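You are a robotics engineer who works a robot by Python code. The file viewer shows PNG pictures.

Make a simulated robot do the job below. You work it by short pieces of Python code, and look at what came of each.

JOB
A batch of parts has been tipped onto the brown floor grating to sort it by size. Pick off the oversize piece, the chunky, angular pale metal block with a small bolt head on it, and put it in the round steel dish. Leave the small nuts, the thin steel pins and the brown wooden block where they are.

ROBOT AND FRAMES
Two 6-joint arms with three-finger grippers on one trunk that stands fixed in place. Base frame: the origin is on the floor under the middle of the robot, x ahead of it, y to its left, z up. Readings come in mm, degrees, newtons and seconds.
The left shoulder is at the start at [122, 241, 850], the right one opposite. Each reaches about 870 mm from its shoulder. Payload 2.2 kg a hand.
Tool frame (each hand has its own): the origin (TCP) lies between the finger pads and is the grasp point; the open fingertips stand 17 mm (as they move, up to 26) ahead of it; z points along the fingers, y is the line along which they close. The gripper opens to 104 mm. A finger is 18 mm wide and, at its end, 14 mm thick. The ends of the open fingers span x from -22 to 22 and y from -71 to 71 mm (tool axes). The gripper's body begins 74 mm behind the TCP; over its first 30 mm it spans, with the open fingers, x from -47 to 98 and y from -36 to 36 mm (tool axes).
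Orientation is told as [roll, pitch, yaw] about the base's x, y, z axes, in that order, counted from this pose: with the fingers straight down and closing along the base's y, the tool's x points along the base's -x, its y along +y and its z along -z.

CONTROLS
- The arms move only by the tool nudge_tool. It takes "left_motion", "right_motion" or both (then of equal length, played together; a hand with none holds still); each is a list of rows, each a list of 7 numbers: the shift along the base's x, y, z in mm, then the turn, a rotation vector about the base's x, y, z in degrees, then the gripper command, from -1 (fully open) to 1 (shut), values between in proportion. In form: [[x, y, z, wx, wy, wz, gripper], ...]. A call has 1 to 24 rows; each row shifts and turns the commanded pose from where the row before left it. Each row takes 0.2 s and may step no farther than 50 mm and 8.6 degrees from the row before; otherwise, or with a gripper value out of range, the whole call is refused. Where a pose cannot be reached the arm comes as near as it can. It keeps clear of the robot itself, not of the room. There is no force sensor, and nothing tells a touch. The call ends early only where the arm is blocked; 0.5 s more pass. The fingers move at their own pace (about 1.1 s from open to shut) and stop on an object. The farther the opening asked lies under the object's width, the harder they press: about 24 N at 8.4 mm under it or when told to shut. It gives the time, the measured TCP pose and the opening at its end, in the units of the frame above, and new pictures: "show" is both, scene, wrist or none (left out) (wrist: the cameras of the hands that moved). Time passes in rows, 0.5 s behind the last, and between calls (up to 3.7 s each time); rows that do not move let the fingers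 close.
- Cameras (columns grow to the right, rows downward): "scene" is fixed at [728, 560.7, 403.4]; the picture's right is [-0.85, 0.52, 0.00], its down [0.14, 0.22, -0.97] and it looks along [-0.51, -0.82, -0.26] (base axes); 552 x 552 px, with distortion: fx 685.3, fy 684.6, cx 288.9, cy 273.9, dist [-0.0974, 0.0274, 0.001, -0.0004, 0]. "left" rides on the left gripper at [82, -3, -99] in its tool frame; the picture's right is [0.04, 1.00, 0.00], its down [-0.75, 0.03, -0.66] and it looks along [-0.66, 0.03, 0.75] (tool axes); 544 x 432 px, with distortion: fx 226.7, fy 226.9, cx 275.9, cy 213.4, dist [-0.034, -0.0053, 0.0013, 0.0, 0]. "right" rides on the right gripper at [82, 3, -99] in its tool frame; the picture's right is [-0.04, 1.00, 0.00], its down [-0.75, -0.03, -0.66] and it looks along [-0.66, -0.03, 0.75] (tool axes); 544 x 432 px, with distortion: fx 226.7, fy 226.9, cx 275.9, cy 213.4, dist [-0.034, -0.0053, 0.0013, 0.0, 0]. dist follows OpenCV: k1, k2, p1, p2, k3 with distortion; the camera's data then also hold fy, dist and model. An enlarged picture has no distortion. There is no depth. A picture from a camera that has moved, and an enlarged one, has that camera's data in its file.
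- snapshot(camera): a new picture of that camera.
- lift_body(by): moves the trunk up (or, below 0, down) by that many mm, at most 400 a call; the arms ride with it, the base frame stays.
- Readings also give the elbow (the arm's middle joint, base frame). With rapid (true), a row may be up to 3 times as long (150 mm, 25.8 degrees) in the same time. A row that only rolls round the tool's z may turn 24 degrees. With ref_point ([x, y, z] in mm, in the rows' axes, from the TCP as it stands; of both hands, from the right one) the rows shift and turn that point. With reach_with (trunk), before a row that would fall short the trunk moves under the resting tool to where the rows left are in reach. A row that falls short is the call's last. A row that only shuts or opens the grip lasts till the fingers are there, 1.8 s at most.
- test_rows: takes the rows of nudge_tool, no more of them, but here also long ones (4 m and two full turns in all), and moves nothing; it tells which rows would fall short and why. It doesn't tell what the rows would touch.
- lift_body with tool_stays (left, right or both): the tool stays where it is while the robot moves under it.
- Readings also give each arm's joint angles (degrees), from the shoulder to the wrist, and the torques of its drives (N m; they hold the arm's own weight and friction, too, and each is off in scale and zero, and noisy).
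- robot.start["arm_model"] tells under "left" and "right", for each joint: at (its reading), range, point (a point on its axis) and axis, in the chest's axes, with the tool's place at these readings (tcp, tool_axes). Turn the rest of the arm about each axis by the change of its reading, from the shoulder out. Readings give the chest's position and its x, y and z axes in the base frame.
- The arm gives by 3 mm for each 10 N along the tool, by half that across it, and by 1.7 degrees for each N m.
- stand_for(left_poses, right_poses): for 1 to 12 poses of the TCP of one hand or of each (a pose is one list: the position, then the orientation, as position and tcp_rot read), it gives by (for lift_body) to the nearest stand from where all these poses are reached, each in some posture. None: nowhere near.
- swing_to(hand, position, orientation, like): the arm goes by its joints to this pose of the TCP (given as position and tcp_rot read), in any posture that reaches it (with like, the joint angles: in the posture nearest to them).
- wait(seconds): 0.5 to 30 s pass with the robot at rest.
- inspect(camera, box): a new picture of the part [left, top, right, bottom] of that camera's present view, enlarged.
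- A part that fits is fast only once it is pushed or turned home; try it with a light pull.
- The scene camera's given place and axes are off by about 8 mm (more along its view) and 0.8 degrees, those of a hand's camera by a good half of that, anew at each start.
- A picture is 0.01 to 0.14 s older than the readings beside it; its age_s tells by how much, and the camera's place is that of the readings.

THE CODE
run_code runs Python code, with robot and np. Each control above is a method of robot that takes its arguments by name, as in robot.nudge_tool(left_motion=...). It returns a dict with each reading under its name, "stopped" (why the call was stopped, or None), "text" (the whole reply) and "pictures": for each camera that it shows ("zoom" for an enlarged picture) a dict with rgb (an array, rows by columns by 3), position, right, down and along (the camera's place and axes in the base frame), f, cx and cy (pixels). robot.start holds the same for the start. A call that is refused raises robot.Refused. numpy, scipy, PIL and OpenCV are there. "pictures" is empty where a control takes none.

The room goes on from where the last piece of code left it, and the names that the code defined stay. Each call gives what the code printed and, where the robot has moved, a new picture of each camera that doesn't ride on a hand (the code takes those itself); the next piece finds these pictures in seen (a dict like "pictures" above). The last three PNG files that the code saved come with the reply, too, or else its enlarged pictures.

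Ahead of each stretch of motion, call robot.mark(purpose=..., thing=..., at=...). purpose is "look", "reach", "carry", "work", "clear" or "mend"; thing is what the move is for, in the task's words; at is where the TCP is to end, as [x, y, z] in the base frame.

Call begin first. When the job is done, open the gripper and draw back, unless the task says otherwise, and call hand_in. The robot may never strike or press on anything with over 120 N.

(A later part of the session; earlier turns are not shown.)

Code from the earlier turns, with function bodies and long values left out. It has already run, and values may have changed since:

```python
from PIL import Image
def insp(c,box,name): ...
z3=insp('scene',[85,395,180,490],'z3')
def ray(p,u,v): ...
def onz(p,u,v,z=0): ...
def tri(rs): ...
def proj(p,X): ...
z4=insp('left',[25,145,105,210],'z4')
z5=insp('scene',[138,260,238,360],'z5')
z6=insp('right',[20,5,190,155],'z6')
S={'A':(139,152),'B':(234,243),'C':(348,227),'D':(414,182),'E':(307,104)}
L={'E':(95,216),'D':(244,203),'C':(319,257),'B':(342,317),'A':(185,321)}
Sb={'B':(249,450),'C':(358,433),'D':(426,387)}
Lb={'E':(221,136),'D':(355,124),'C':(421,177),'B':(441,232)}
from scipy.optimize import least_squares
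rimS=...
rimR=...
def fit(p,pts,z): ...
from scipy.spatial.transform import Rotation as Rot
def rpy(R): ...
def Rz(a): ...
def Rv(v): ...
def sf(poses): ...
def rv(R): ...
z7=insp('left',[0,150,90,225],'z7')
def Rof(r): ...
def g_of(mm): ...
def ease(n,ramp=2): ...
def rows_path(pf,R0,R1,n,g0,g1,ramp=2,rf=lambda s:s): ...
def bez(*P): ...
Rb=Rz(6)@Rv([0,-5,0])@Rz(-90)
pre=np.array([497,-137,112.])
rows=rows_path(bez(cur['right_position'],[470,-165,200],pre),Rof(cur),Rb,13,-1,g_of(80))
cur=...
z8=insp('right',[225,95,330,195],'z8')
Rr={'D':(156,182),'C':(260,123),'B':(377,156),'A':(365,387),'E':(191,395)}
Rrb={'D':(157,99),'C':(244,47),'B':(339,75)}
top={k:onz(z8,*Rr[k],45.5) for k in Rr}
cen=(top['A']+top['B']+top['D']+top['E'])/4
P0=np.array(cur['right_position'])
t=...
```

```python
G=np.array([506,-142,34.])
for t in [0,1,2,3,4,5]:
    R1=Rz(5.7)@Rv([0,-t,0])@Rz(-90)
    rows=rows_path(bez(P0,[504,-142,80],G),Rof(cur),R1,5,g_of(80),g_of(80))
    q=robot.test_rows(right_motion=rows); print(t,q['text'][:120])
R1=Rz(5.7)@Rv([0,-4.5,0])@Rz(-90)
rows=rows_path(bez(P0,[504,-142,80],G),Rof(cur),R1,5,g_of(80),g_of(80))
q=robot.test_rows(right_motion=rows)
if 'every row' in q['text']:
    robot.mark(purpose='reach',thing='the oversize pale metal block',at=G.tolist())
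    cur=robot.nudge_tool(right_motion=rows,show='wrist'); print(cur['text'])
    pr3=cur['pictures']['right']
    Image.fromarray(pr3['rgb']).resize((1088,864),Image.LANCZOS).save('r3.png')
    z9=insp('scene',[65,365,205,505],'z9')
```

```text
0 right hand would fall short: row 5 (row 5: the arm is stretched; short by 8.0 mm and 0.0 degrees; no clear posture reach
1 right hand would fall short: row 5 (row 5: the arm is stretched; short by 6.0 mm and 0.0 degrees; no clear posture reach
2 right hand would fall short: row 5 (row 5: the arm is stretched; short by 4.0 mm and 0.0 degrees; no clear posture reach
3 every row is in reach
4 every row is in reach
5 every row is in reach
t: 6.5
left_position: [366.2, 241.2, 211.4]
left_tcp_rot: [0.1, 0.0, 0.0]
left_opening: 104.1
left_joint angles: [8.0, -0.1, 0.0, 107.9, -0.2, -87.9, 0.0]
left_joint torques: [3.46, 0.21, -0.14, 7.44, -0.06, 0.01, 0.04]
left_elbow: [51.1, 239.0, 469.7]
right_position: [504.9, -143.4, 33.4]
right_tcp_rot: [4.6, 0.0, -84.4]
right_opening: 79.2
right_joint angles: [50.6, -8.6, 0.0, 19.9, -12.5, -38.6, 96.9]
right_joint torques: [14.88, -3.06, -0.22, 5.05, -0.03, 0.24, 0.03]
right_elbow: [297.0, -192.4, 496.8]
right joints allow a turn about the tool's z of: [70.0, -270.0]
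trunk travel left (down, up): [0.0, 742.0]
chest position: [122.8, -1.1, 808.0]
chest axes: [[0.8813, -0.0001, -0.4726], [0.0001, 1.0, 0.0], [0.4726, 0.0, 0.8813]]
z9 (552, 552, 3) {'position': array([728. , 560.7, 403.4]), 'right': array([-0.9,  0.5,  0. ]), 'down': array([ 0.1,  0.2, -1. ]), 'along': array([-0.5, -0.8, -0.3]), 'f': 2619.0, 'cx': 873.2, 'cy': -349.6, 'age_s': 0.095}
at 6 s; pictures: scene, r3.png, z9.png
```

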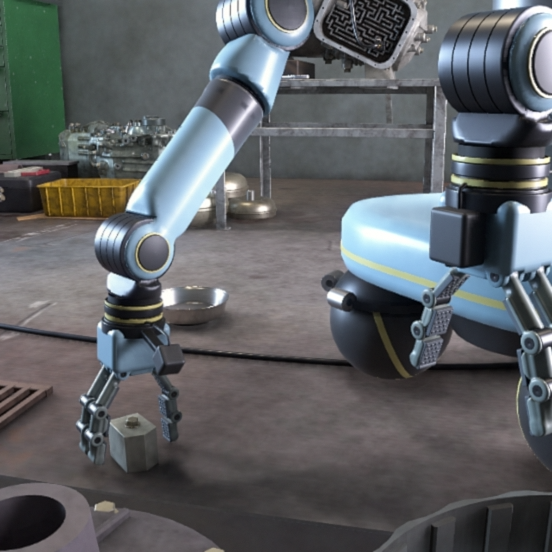

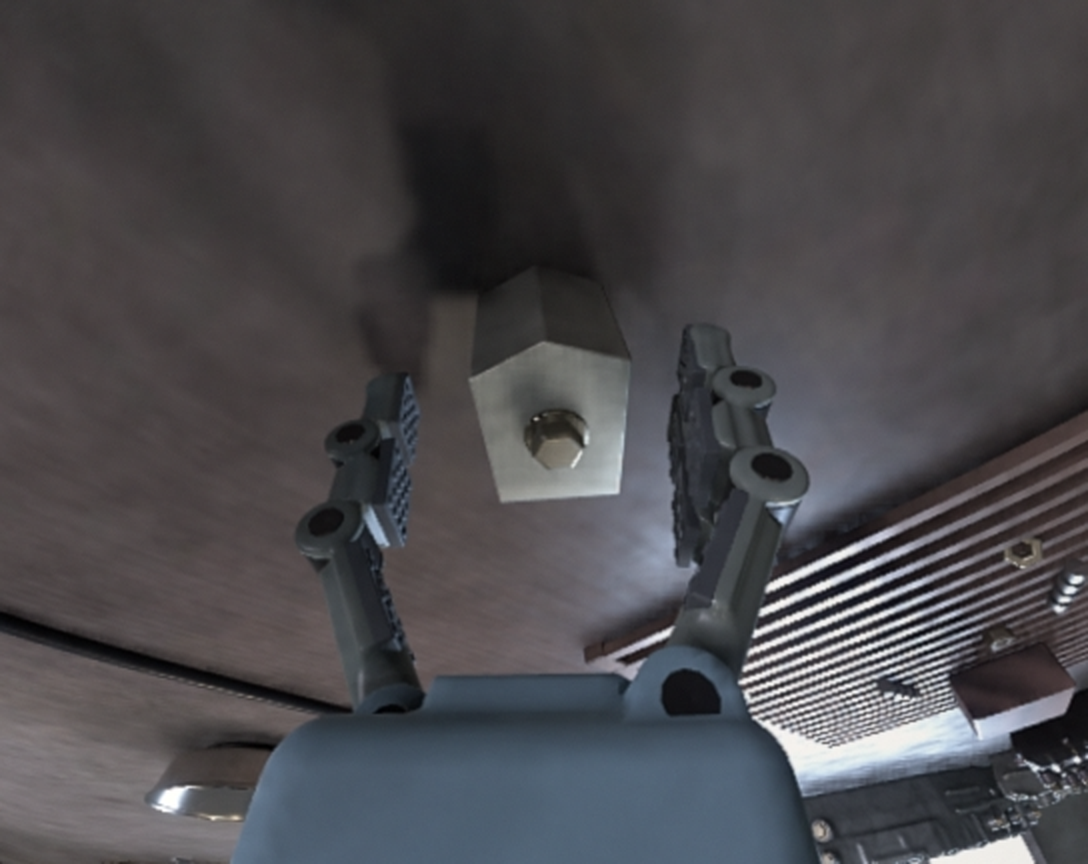

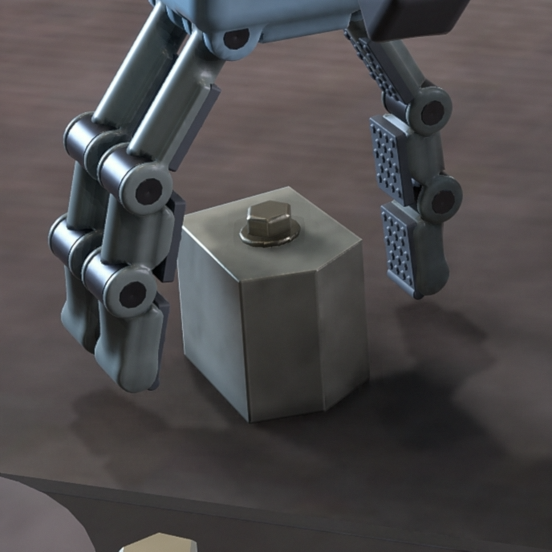

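```python
for k,uv in {'D':(470,379),'C':(545,341),'B':(631,360),'A':(619,493),'E':(500,501)}.items():
    print(k,onz(pr3,uv[0]/2-0.25,uv[1]/2-0.25,45.5),tri([ray(pr3,uv[0]/2-.25,uv[1]/2-.25),ray(z8,*Rr[k])])[0])
robot.mark(purpose='reach',thing='the oversize pale metal block',at=G.tolist())
cur=robot.nudge_tool(right_motion=[[0,0,0,0,0,0,1]],show='wrist'); print(cur['text'])
pr4=cur['pictures']['right']
Image.fromarray(pr4['rgb']).resize((1088,864),Image.LANCZOS).save('r4.png')
z10=insp('scene',[65,365,205,505],'z10')
```

```text
D [ 484.5 -121.2   45.5] [ 484.3 -125.3   39.8]
C [ 501.5 -111.    45.5] [ 502.3 -114.3   39.8]
B [ 521.8 -115.8   45.5] [ 524.  -119.7   39.2]
A [ 526.2 -162.4   45.5] [ 528.3 -168.1   40.6]
E [ 490.7 -164.8   45.5] [ 491.1 -169.8   41.4]
t: 7.4
left_position: [366.3, 241.3, 211.4]
left_tcp_rot: [0.1, 0.0, 0.0]
left_opening: 104.1
left_joint angles: [8.0, -0.1, 0.0, 107.9, -0.2, -87.9, 0.0]
left_joint torques: [3.14, -0.57, -0.24, 7.6, -0.08, 0.04, 0.06]
left_elbow: [51.1, 239.0, 469.7]
right_position: [505.2, -143.3, 33.6]
right_tcp_rot: [4.6, 0.0, -84.4]
right_opening: 38.3
right_joint angles: [50.7, -8.6, 0.0, 19.8, -12.5, -38.6, 96.9]
right_joint torques: [14.0, -2.79, -0.2, 4.59, 0.15, 0.44, -0.02]
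right_elbow: [297.0, -192.4, 496.8]
right joints allow a turn about the tool's z of: [70.0, -270.0]
trunk travel left (down, up): [0.0, 742.0]
chest position: [122.7, -1.1, 808.0]
chest axes: [[0.8814, -0.0001, -0.4724], [0.0001, 1.0, -0.0001], [0.4724, 0.0, 0.8814]]
z10 (552, 552, 3) {'position': array([728. , 560.7, 403.4]), 'right': array([-0.9,  0.5,  0. ]), 'down': array([ 0.1,  0.2, -1. ]), 'along': array([-0.5, -0.8, -0.3]), 'f': 2619.0, 'cx': 873.2, 'cy': -349.6, 'age_s': 0.11}
at 7 s; pictures: scene, r4.png, z10.png
```

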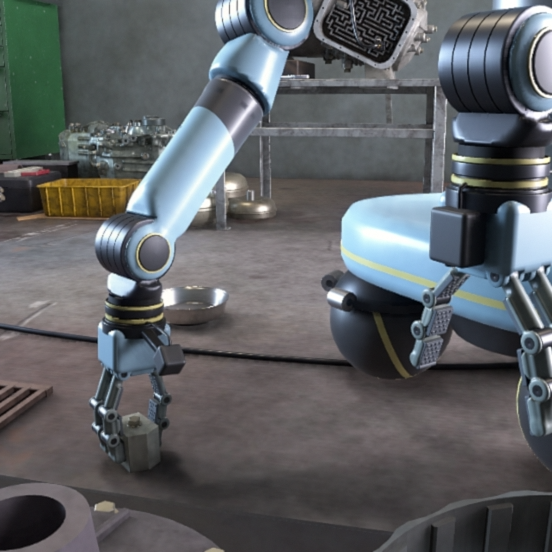

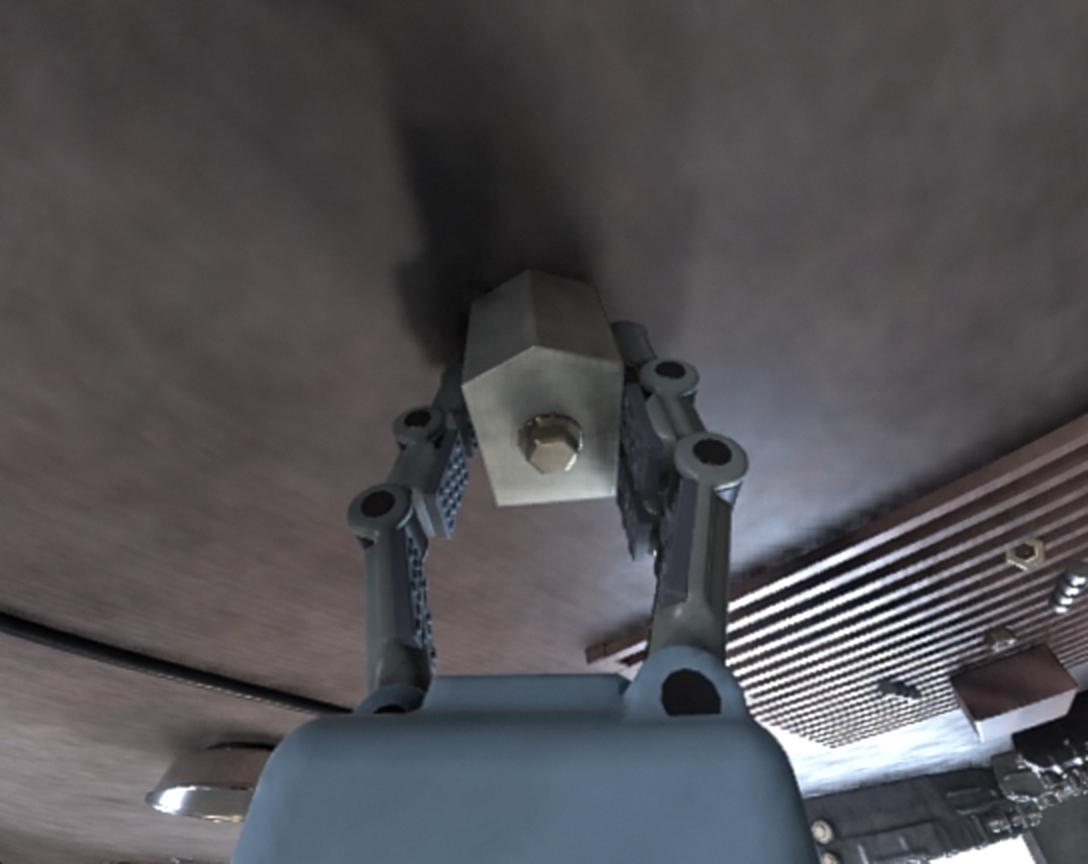

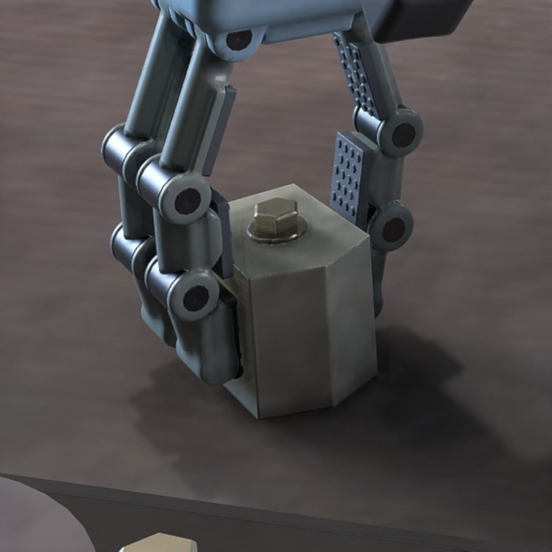

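```python
P0=np.array(cur['right_position']); R0=Rof(cur)
above=np.array([259,-581,112.])
path=bez(P0,P0+[-8,0,135],[440,-260,140],[280,-545,150],above)
rows=rows_path(path,R0,R0,18,1,1,ramp=3)
print(np.array(rows)[:,:3]); print(P0+np.cumsum(np.array(rows)[:,:3],0))
q=robot.test_rows(right_motion=rows+[[0,0,-75,0,0,0,1]]); print(q['text'])
if 'every row' in q['text']:
    robot.mark(purpose='carry',thing='the oversize pale metal block to the round steel dish',at=above.tolist())
    cur=robot.nudge_tool(right_motion=rows,show='wrist'); print(cur['text'])
    pr5=cur['pictures']['right']
    Image.fromarray(pr5['rgb']).resize((1088,864),Image.LANCZOS).save('r5.png')
    z11=insp('scene',[128,215,248,335],'z11')
```

```text
[[ -0.7  -0.2   9.3]
 [ -2.2  -2.1  18.5]
 [ -6.1  -8.9  25.8]
 [-13.8 -23.4  25.3]
 [-16.9 -30.2  14.2]
 [-17.7 -32.1   7.7]
 [-17.9 -32.7   4.2]
 [-18.  -32.8   2.2]
 [-18.  -32.9   0.9]
 [-18.1 -32.9  -0.1]
 [-18.1 -32.8  -0.9]
 [-18.1 -32.8  -1.6]
 [-18.2 -32.7  -2.3]
 [-18.2 -32.6  -3.3]
 [-18.2 -32.4  -4.8]
 [-13.5 -24.   -5.6]
 [ -8.8 -15.4  -6.1]
 [ -3.9  -6.8  -5. ]]
[[ 504.5 -143.5   42.9]
 [ 502.4 -145.6   61.4]
 [ 496.2 -154.5   87.2]
 [ 482.5 -177.9  112.6]
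 [ 465.6 -208.1  126.8]
 [ 447.9 -240.3  134.5]
 [ 430.  -272.9  138.7]
 [ 412.1 -305.7  140.9]
 [ 394.  -338.6  141.8]
 [ 376.  -371.4  141.6]
 [ 357.9 -404.3  140.8]
 [ 339.7 -437.   139.2]
 [ 321.6 -469.7  136.8]
 [ 303.4 -502.4  133.5]
 [ 285.2 -534.8  128.7]
 [ 271.7 -558.8  123.1]
 [ 262.9 -574.2  117. ]
 [ 259.  -581.   112. ]]
every row is in reach
t: 11.4
left_position: [366.3, 241.2, 211.9]
left_tcp_rot: [0.1, 0.0, 0.0]
left_opening: 104.1
left_joint angles: [8.0, -0.1, 0.0, 108.0, -0.2, -88.0, 0.0]
left_joint torques: [3.18, -0.37, -0.24, 7.54, -0.09, 0.06, 0.07]
left_elbow: [52.5, 243.9, 466.0]
right_position: [259.2, -580.0, 110.2]
right_tcp_rot: [4.3, -0.3, -84.4]
right_opening: 38.0
right_joint angles: [2.5, 41.4, 0.0, 63.0, 58.7, -42.2, 57.7]
right_joint torques: [0.53, 14.15, -0.25, 3.2, 0.14, 0.15, 0.01]
right_elbow: [53.6, -470.3, 555.1]
right joints allow a turn about the tool's z of: [110.0, -230.0]
trunk travel left (down, up): [0.0, 742.0]
chest position: [122.8, -1.3, 807.9]
chest axes: [[0.8813, 0.0001, -0.4726], [0.0, 1.0, 0.0003], [0.4726, -0.0003, 0.8813]]
z11 (552, 552, 3) {'position': array([728. , 560.7, 403.4]), 'right': array([-0.9,  0.5,  0. ]), 'down': array([ 0.1,  0.2, -1. ]), 'along': array([-0.5, -0.8, -0.3]), 'f': 3127.8, 'cx': 738.5, 'cy': 271.2, 'age_s': 0.105}
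at 11 s; pictures: scene, r5.png, z11.png
```

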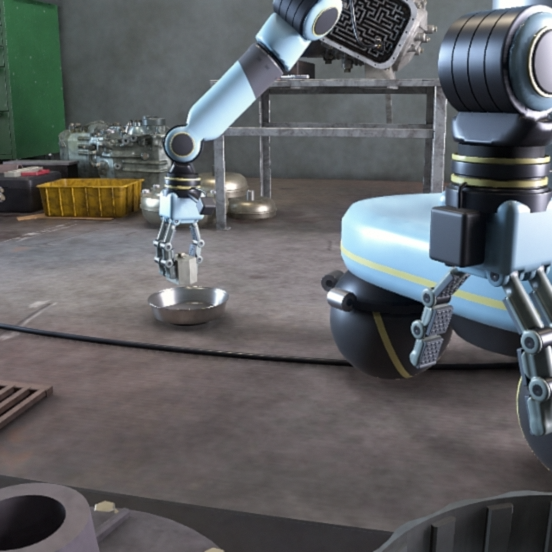

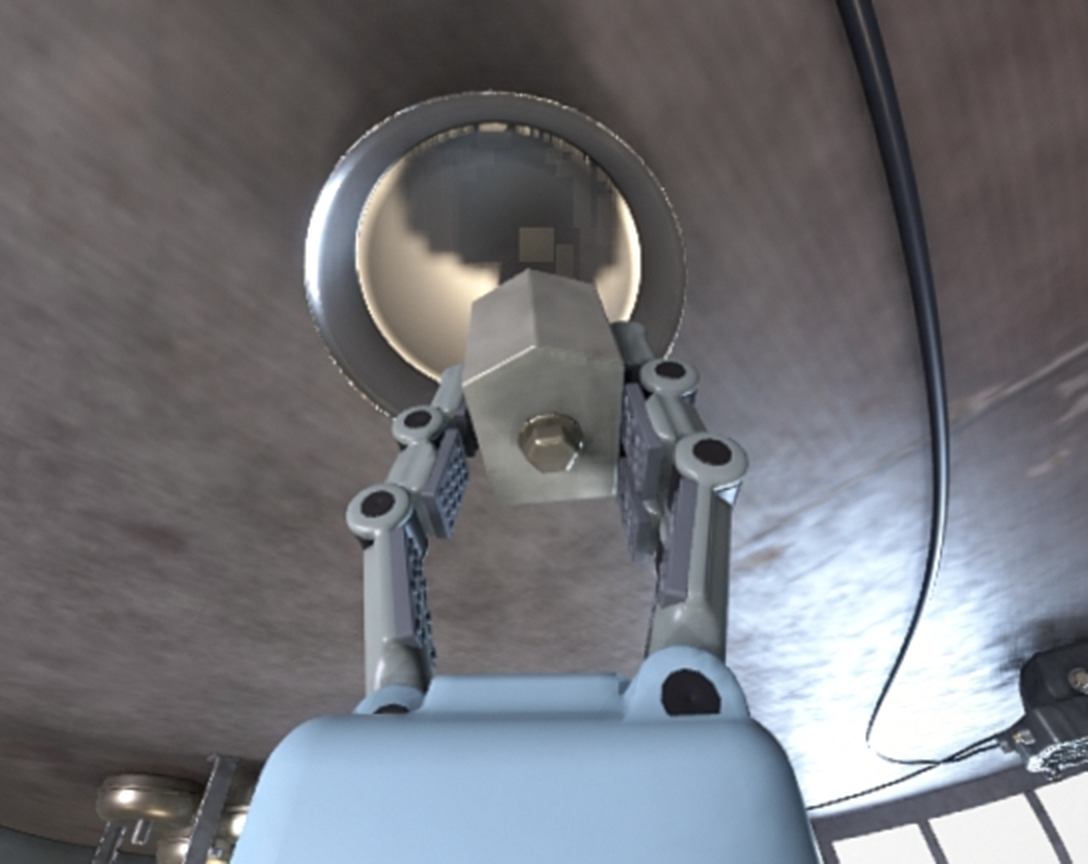

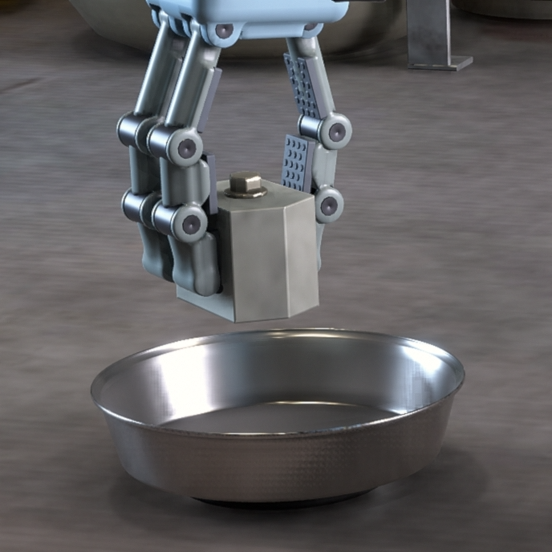

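```python
h=lambda pts:[(u/2-.25,v/2-.25) for u,v in pts]
rim5=h([(305,265),(316,205),(345,155),(400,112),(490,91),(560,103),(620,140),(665,195),(686,270),(680,325),(665,358),(385,413),(350,381),(320,330)])
bot5=h([(357,250),(368,200),(400,158),(445,131),(495,123),(550,133),(600,168),(630,210),(642,260),(635,305),(430,377),(395,350),(367,300)])
botR=[(204,190),(212,150),(240,124),(275,118),(310,125),(345,147),(415,230),(438,280),(445,320),(430,355),(400,371),(360,368),(310,350),(260,312),(220,255)]
for z in [25,30,35,40,45]:
    print('rim',z,fit(pr5,rim5,z),fit(z6,rimR,z))
for z in [0,4,8,12,16]:
    print('bot',z,fit(pr5,bot5,z),fit(z6,botR,z))
z12=insp('right',[140,35,355,220],'z12')
```

```text
rim 25 (array([ 243.8, -592.8,   81.5]), np.float64(0.3219230481408965)) (array([ 259.9, -592.1,   78.4]), np.float64(0.21975739460411547))
rim 30 (array([ 243.9, -590.2,   79.3]), np.float64(0.31316562028069184)) (array([ 259. , -588.6,   77.2]), np.float64(0.21648232165921924))
rim 35 (array([ 243.9, -587.7,   77.1]), np.float64(0.30440819242049383)) (array([ 258.1, -585. ,   76. ]), np.float64(0.2132072487142971))
rim 40 (array([ 244. , -585.1,   74.8]), np.float64(0.29565076456028416)) (array([ 257.3, -581.4,   74.9]), np.float64(0.20993217576936807))
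rim 45 (array([ 244.1, -582.5,   72.6]), np.float64(0.2868933367001019)) (array([ 256.4, -577.8,   73.7]), np.float64(0.20665710282443933))
bot 0 (array([ 243.9, -590. ,   66.8]), np.float64(0.3413649114549735)) (array([ 259.2, -590.2,   64.3]), np.float64(1.8990631510155078))
bot 4 (array([ 243.9, -588.3,   65.5]), np.float64(0.3348253537642521)) (array([ 258.6, -587.6,   63.5]), np.float64(1.8779917152205965))
bot 8 (array([ 244. , -586.5,   64.3]), np.float64(0.3282857960735433)) (array([ 257.9, -585. ,   62.8]), np.float64(1.8569202794257123))
bot 12 (array([ 244. , -584.7,   63. ]), np.float64(0.3217462383828393)) (array([ 257.3, -582.3,   62.1]), np.float64(1.835848843630805))
bot 16 (array([ 244. , -583. ,   61.7]), np.float64(0.31520668069213564)) (array([ 256.6, -579.7,   61.4]), np.float64(1.8147774078358985))
z12 (435, 544, 3) {'position': array([ 246.2, -498.1,  208.8]), 'right': array([1. , 0.1, 0.1]), 'down': array([-0. , -0.8,  0.7]), 'along': array([ 0.1, -0.7, -0.7]), 'f': 510.0, 'cx': 340.0, 'cy': 420.4, 'age_s': 0.083}
at 11 s; pictures: z12.png
```

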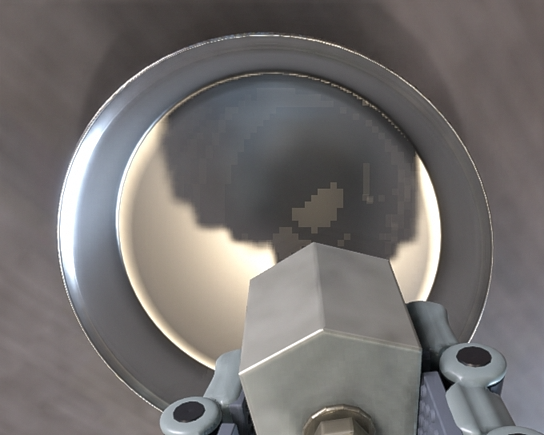

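```python
def corr(p,e):
    A=np.stack([p['right'],p['down'],p['along']],1).astype(float)
    q=dict(p); B=A@Rv(e[3:])
    q['position']=np.array(p['position'])+A@e[:3]; q['right'],q['down'],q['along']=B.T
    return q
names='ABCDE'
R3={'D':(470,379),'C':(545,341),'B':(631,360),'A':(619,493),'E':(500,501)}
R3b={'D':(479,294),'C':(537,265),'B':(602,284)}
L7={'E':(96,262),'D':(236,250),'C':(312,298),'B':(338,350),'A':(191,354)}
botS=[(165,251),(220,239),(300,233),(360,237),(420,247)]
# held block: top corners in z12 / z11, bottom corners
H12t={'D':(240,374),'C':(324,329),'B':(421,351)}; H12b={'D':(250,279),'C':(315,242),'B':(390,259)}
H11t={'B':(230,211),'C':(284,207),'D':(315,196)}; H11b={'A':(177,295),'B':(235,322),'C':(288,317),'D':(319,305)}
def res(x):
    eR,eL,eS=x[:6],x[6:12],x[12:18]; C=x[18:28].reshape(5,2); H=x[28]; dx,dy,rr,rz,br,bz=x[29:35]; hp=x[35:41]
    out=[eR[:3]/3,eR[3:]/0.4,eL[:3]/3,eL[3:]/0.4,eS[:3]/7,eS[3:]/0.7]
    pt=lambda k,z:np.array([*C[names.index(k)],z])
    def obs(p,e,D,z,s,T=lambda a:a):
        q=corr(p,e)
        for k,uv in D.items(): out.append((proj(q,T(pt(k,z)))[0]-uv)/s)
    obs(z8,eR,Rr,H,2);obs(z8,eR,Rrb,0,2)
    obs(pr3,eR,{k:h([v])[0] for k,v in R3.items()},H,1);obs(pr3,eR,{k:h([v])[0] for k,v in R3b.items()},0,1)
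    obs(z4,eL,L,H,2.5);obs(z4,eL,Lb,0,2.5);obs(z7,eL,L7,H,2.5)
    obs(z3,eS,S,H,3);obs(z3,eS,{**Sb,'A':(153,349)},0,3)
    c0=np.array([506,-142,0]); T=lambda a:Rv(hp[3:])@(a-c0)+hp[:3]
    obs(z12,eR,H12t,H,2,T);obs(z12,eR,H12b,0,2,T);obs(z11,eS,H11t,H,2,T);obs(z11,eS,H11b,0,2,T)
    def circ(p,e,pts,r,z,s):
        q=corr(p,e); P=np.array([onz(q,*u,z) for u in pts])[:,:2]
        out.append((np.linalg.norm(P-[dx,dy],axis=1)-r)/s)
    circ(pr5,eR,rim5,rr,rz,1);circ(z6,eR,rimR,rr,rz,1.5);circ(z5,eS,rimS,rr,rz,1.5)
    circ(pr5,eR,bot5,br,bz,1);circ(z6,eR,botR[:4]+botR[9:],br,bz,1.5);circ(z5,eS,botS,br,bz,2)
    return np.concatenate(out)
x0=np.r_[np.zeros(18),np.array([top[k][:2] for k in names]).ravel(),45,246,-586,75,39,63,10,259,-580,77,0,0,0]
sol=least_squares(res,x0); x=sol.x
print(sol.cost,len(sol.fun));print(x[:18].reshape(3,6));print(x[18:28].reshape(5,2),x[28]);print('dish',x[29:35]);print('held',x[35:41])
cov=np.linalg.inv(sol.jac.T@sol.jac); print(np.sqrt(np.diag(cov))[28:])
```

```text
25.732645570397953 195
[[ 5.  -2.7 -5.1  0.5 -0.3  0.1]
 [ 2.2 -0.3 -1.7 -0.7  0.3 -0. ]
 [ 0.7 -8.5  0.   0.1 -0.1 -0.1]]
[[ 530.8 -158.5]
 [ 526.6 -110.7]
 [ 505.9 -105.7]
 [ 488.2 -116.2]
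 [ 494.7 -160.4]] 45.38085904479093
dish [ 247.5 -578.    75.1   41.2   63.6   11.6]
held [ 257.2 -581.3   76.4   -0.     0.2    0.7]
[0.3 0.8 0.8 0.3 0.9 0.4 1.  0.5 0.5 1.  0.5 0.4 0.7]
at 11 s; pictures: none, as the robot has not moved
```

```python
P0=np.array(cur['right_position']); R0=Rof(cur)
PL=np.array([247.5,-582,44.5])
rows=rows_path(bez(P0,[248,-582,85],PL),R0,R0,6,1,1,ramp=3)
print(np.array(rows)[:,:3])
q=robot.test_rows(right_motion=rows); print(q['text'])
if 'every row' in q['text']:
    robot.mark(purpose='carry',thing='the oversize pale metal block into the round steel dish',at=PL.tolist())
    cur=robot.nudge_tool(right_motion=rows,show='wrist'); print(cur['text'])
    pr6=cur['pictures']['right']
    Image.fromarray(pr6['rgb']).resize((1088,864),Image.LANCZOS).save('r6.png')
    z13=insp('scene',[128,215,248,335],'z13')
```

```text
[[ -2.1  -0.4  -5.2]
 [ -3.4  -0.6 -10.6]
 [ -3.5  -0.6 -16.4]
 [ -1.9  -0.3 -16.7]
 [ -0.6  -0.1 -11.2]
 [ -0.1  -0.   -5.6]]
every row is in reach
t: 12.9
left_position: [366.3, 241.2, 211.8]
left_tcp_rot: [0.1, 0.0, 0.0]
left_opening: 104.1
left_joint angles: [8.0, -0.1, 0.0, 107.9, -0.2, -87.9, 0.0]
left_joint torques: [2.97, 0.32, -0.39, 7.36, 0.0, 0.13, 0.05]
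left_elbow: [50.4, 241.0, 465.3]
right_position: [246.8, -584.0, 47.3]
right_tcp_rot: [4.3, -0.3, -84.4]
right_opening: 38.0
right_joint angles: [16.9, 33.8, 0.0, 36.4, 64.5, -36.6, 35.3]
right_joint torques: [1.54, 11.92, -0.15, 1.97, 0.13, -0.04, 0.04]
right_elbow: [115.7, -433.7, 515.7]
right joints allow a turn about the tool's z of: [140.0, -200.0]
trunk travel left (down, up): [0.0, 742.0]
chest position: [122.5, -0.7, 808.2]
chest axes: [[0.8816, -0.0004, -0.472], [0.0002, 1.0, -0.0005], [0.472, 0.0004, 0.8816]]
z13 (552, 552, 3) {'position': array([728. , 560.7, 403.4]), 'right': array([-0.9,  0.5,  0. ]), 'down': array([ 0.1,  0.2, -1. ]), 'along': array([-0.5, -0.8, -0.3]), 'f': 3127.8, 'cx': 738.5, 'cy': 271.2, 'age_s': 0.103}
at 13 s; pictures: scene, r6.png, z13.png
```

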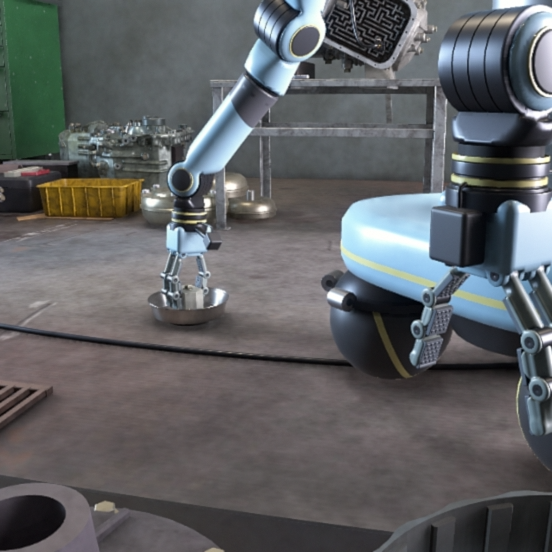

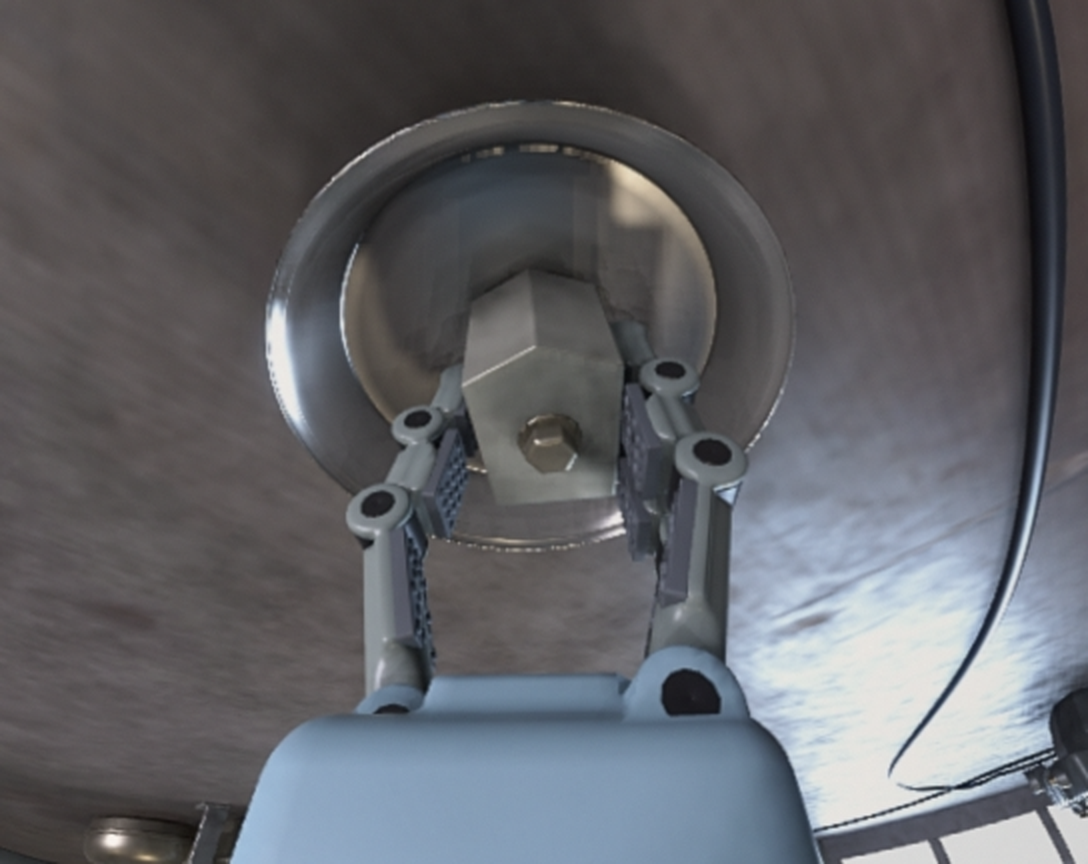

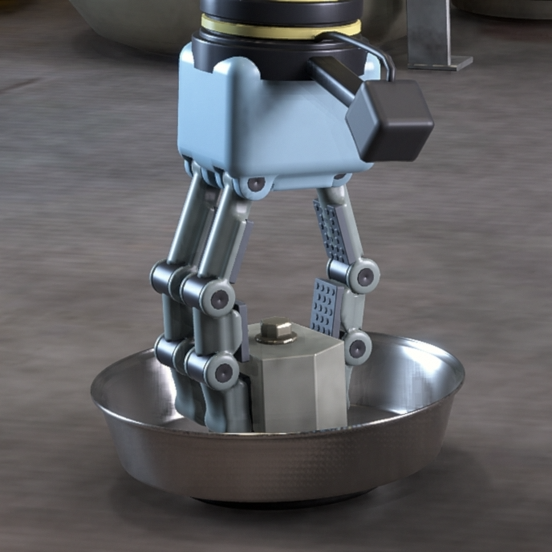

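```python
P0=np.array(cur['right_position'])
end=P0+[0,15,135]
robot.mark(purpose='clear',thing='the oversize pale metal block in the round steel dish',at=end.tolist())
g=g_of(64)
rows=[[0,0,0,0,0,0,g],[0,0,0,0,0,0,g],[-0.5,0,10,0,0,0,g],[-1,0,22,0,0,0,g],[-1,1,32,0,0,0,g],[0,5,34,0,0,0,-0.7],[1,6,25,0,0,0,-1],[1.5,3,12,0,0,0,-1]]
q=robot.test_rows(right_motion=rows); print(q['text'])
cur=robot.nudge_tool(right_motion=rows,show='wrist'); print(cur['text'])
pr7=cur['pictures']['right']
Image.fromarray(pr7['rgb']).resize((1088,864),Image.LANCZOS).save('r7.png')
z14=insp('scene',[128,215,248,335],'z14')
z15=insp('left',[0,180,150,350],'z15')
```

```text
every row is in reach
t: 15.3
left_position: [366.2, 241.2, 211.7]
left_tcp_rot: [0.1, 0.0, 0.0]
left_opening: 104.1
left_joint angles: [8.0, -0.1, 0.0, 108.0, -0.1, -88.0, 0.0]
left_joint torques: [3.18, -0.51, -0.5, 7.64, -0.19, -0.03, 0.02]
left_elbow: [50.4, 241.0, 465.3]
right_position: [247.5, -566.7, 180.3]
right_tcp_rot: [4.7, -0.4, -84.5]
right_opening: 103.3
right_joint angles: [-14.8, 54.0, 0.0, 84.6, 59.2, -39.4, 77.5]
right_joint torques: [-0.81, 12.68, -0.24, 1.97, 0.09, 0.12, -0.02]
right_elbow: [23.7, -520.8, 631.1]
right joints allow a turn about the tool's z of: [90.0, -250.0]
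trunk travel left (down, up): [0.0, 742.0]
chest position: [122.7, -1.1, 808.0]
chest axes: [[0.8813, 0.0001, -0.4725], [-0.0001, 1.0, 0.0001], [0.4725, 0.0, 0.8813]]
z14 (552, 552, 3) {'position': array([728. , 560.7, 403.4]), 'right': array([-0.9,  0.5,  0. ]), 'down': array([ 0.1,  0.2, -1. ]), 'along': array([-0.5, -0.8, -0.3]), 'f': 3127.8, 'cx': 738.5, 'cy': 271.2, 'age_s': 0.1}
z15 (435, 544, 3) {'position': array([281.8, 236.5, 312.1]), 'right': array([-0.,  1.,  0.]), 'down': array([0.8, 0. , 0.7]), 'along': array([ 0.7,  0. , -0.8]), 'f': 523.9, 'cx': 775.2, 'cy': 84.9, 'age_s': 0.103}
at 15 s; pictures: scene, r7.png, z14.png, z15.png
```

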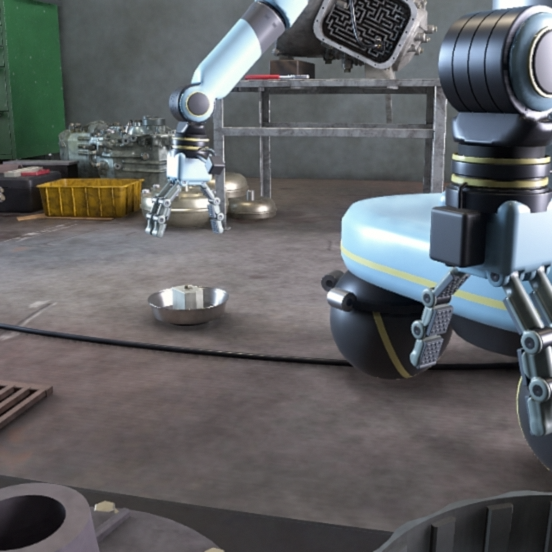

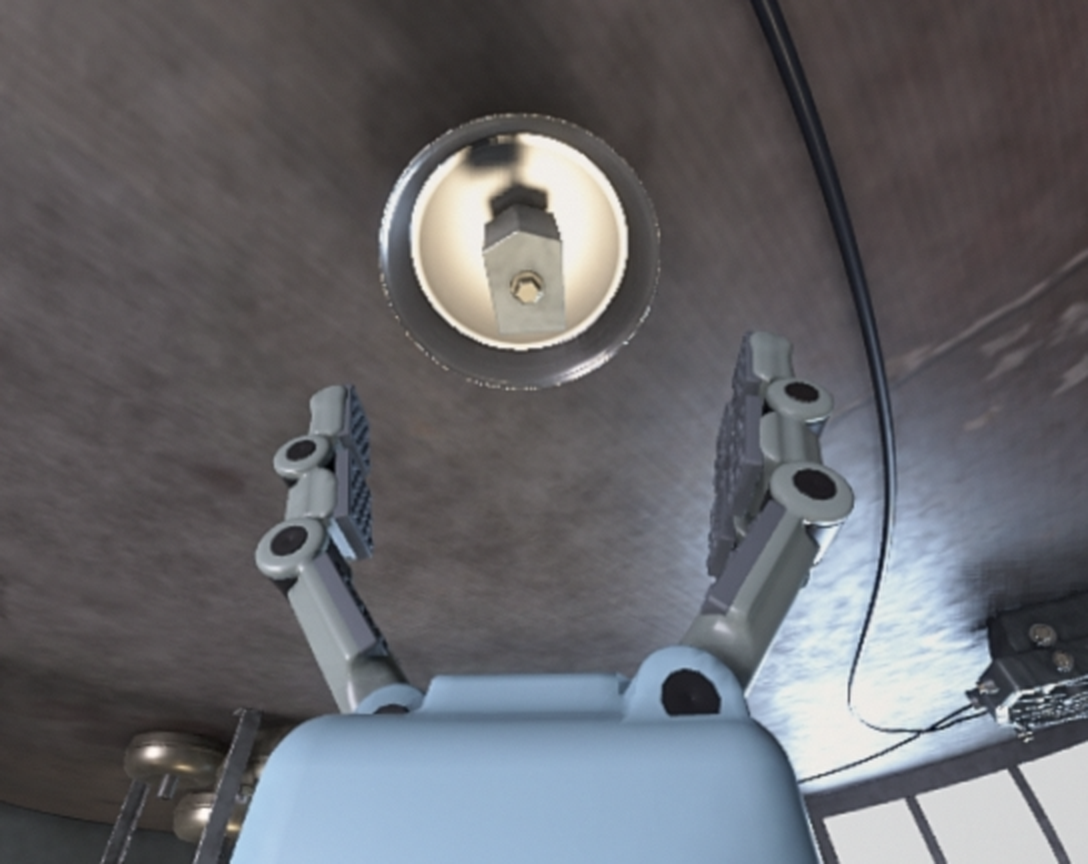

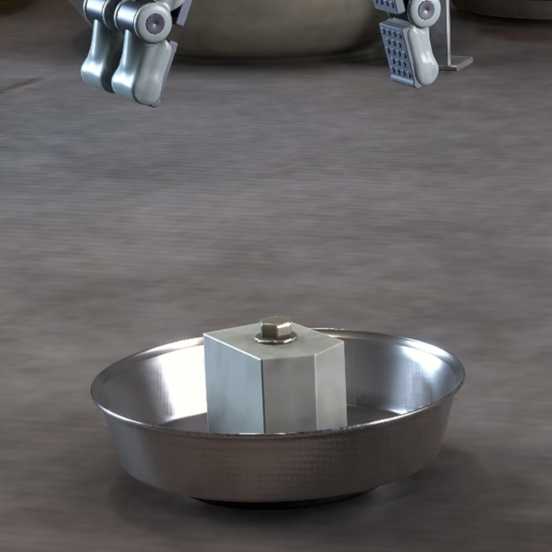

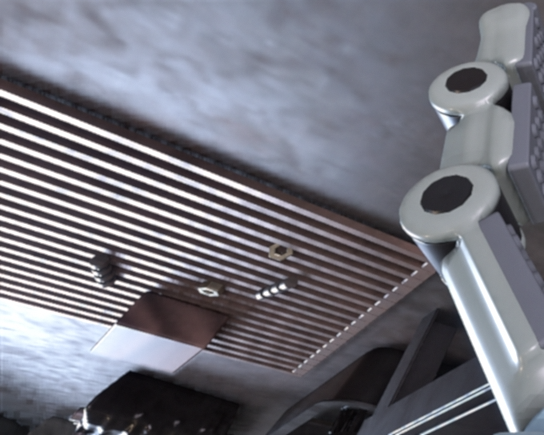

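Request:
hand_in()

```text
Handed in.
```

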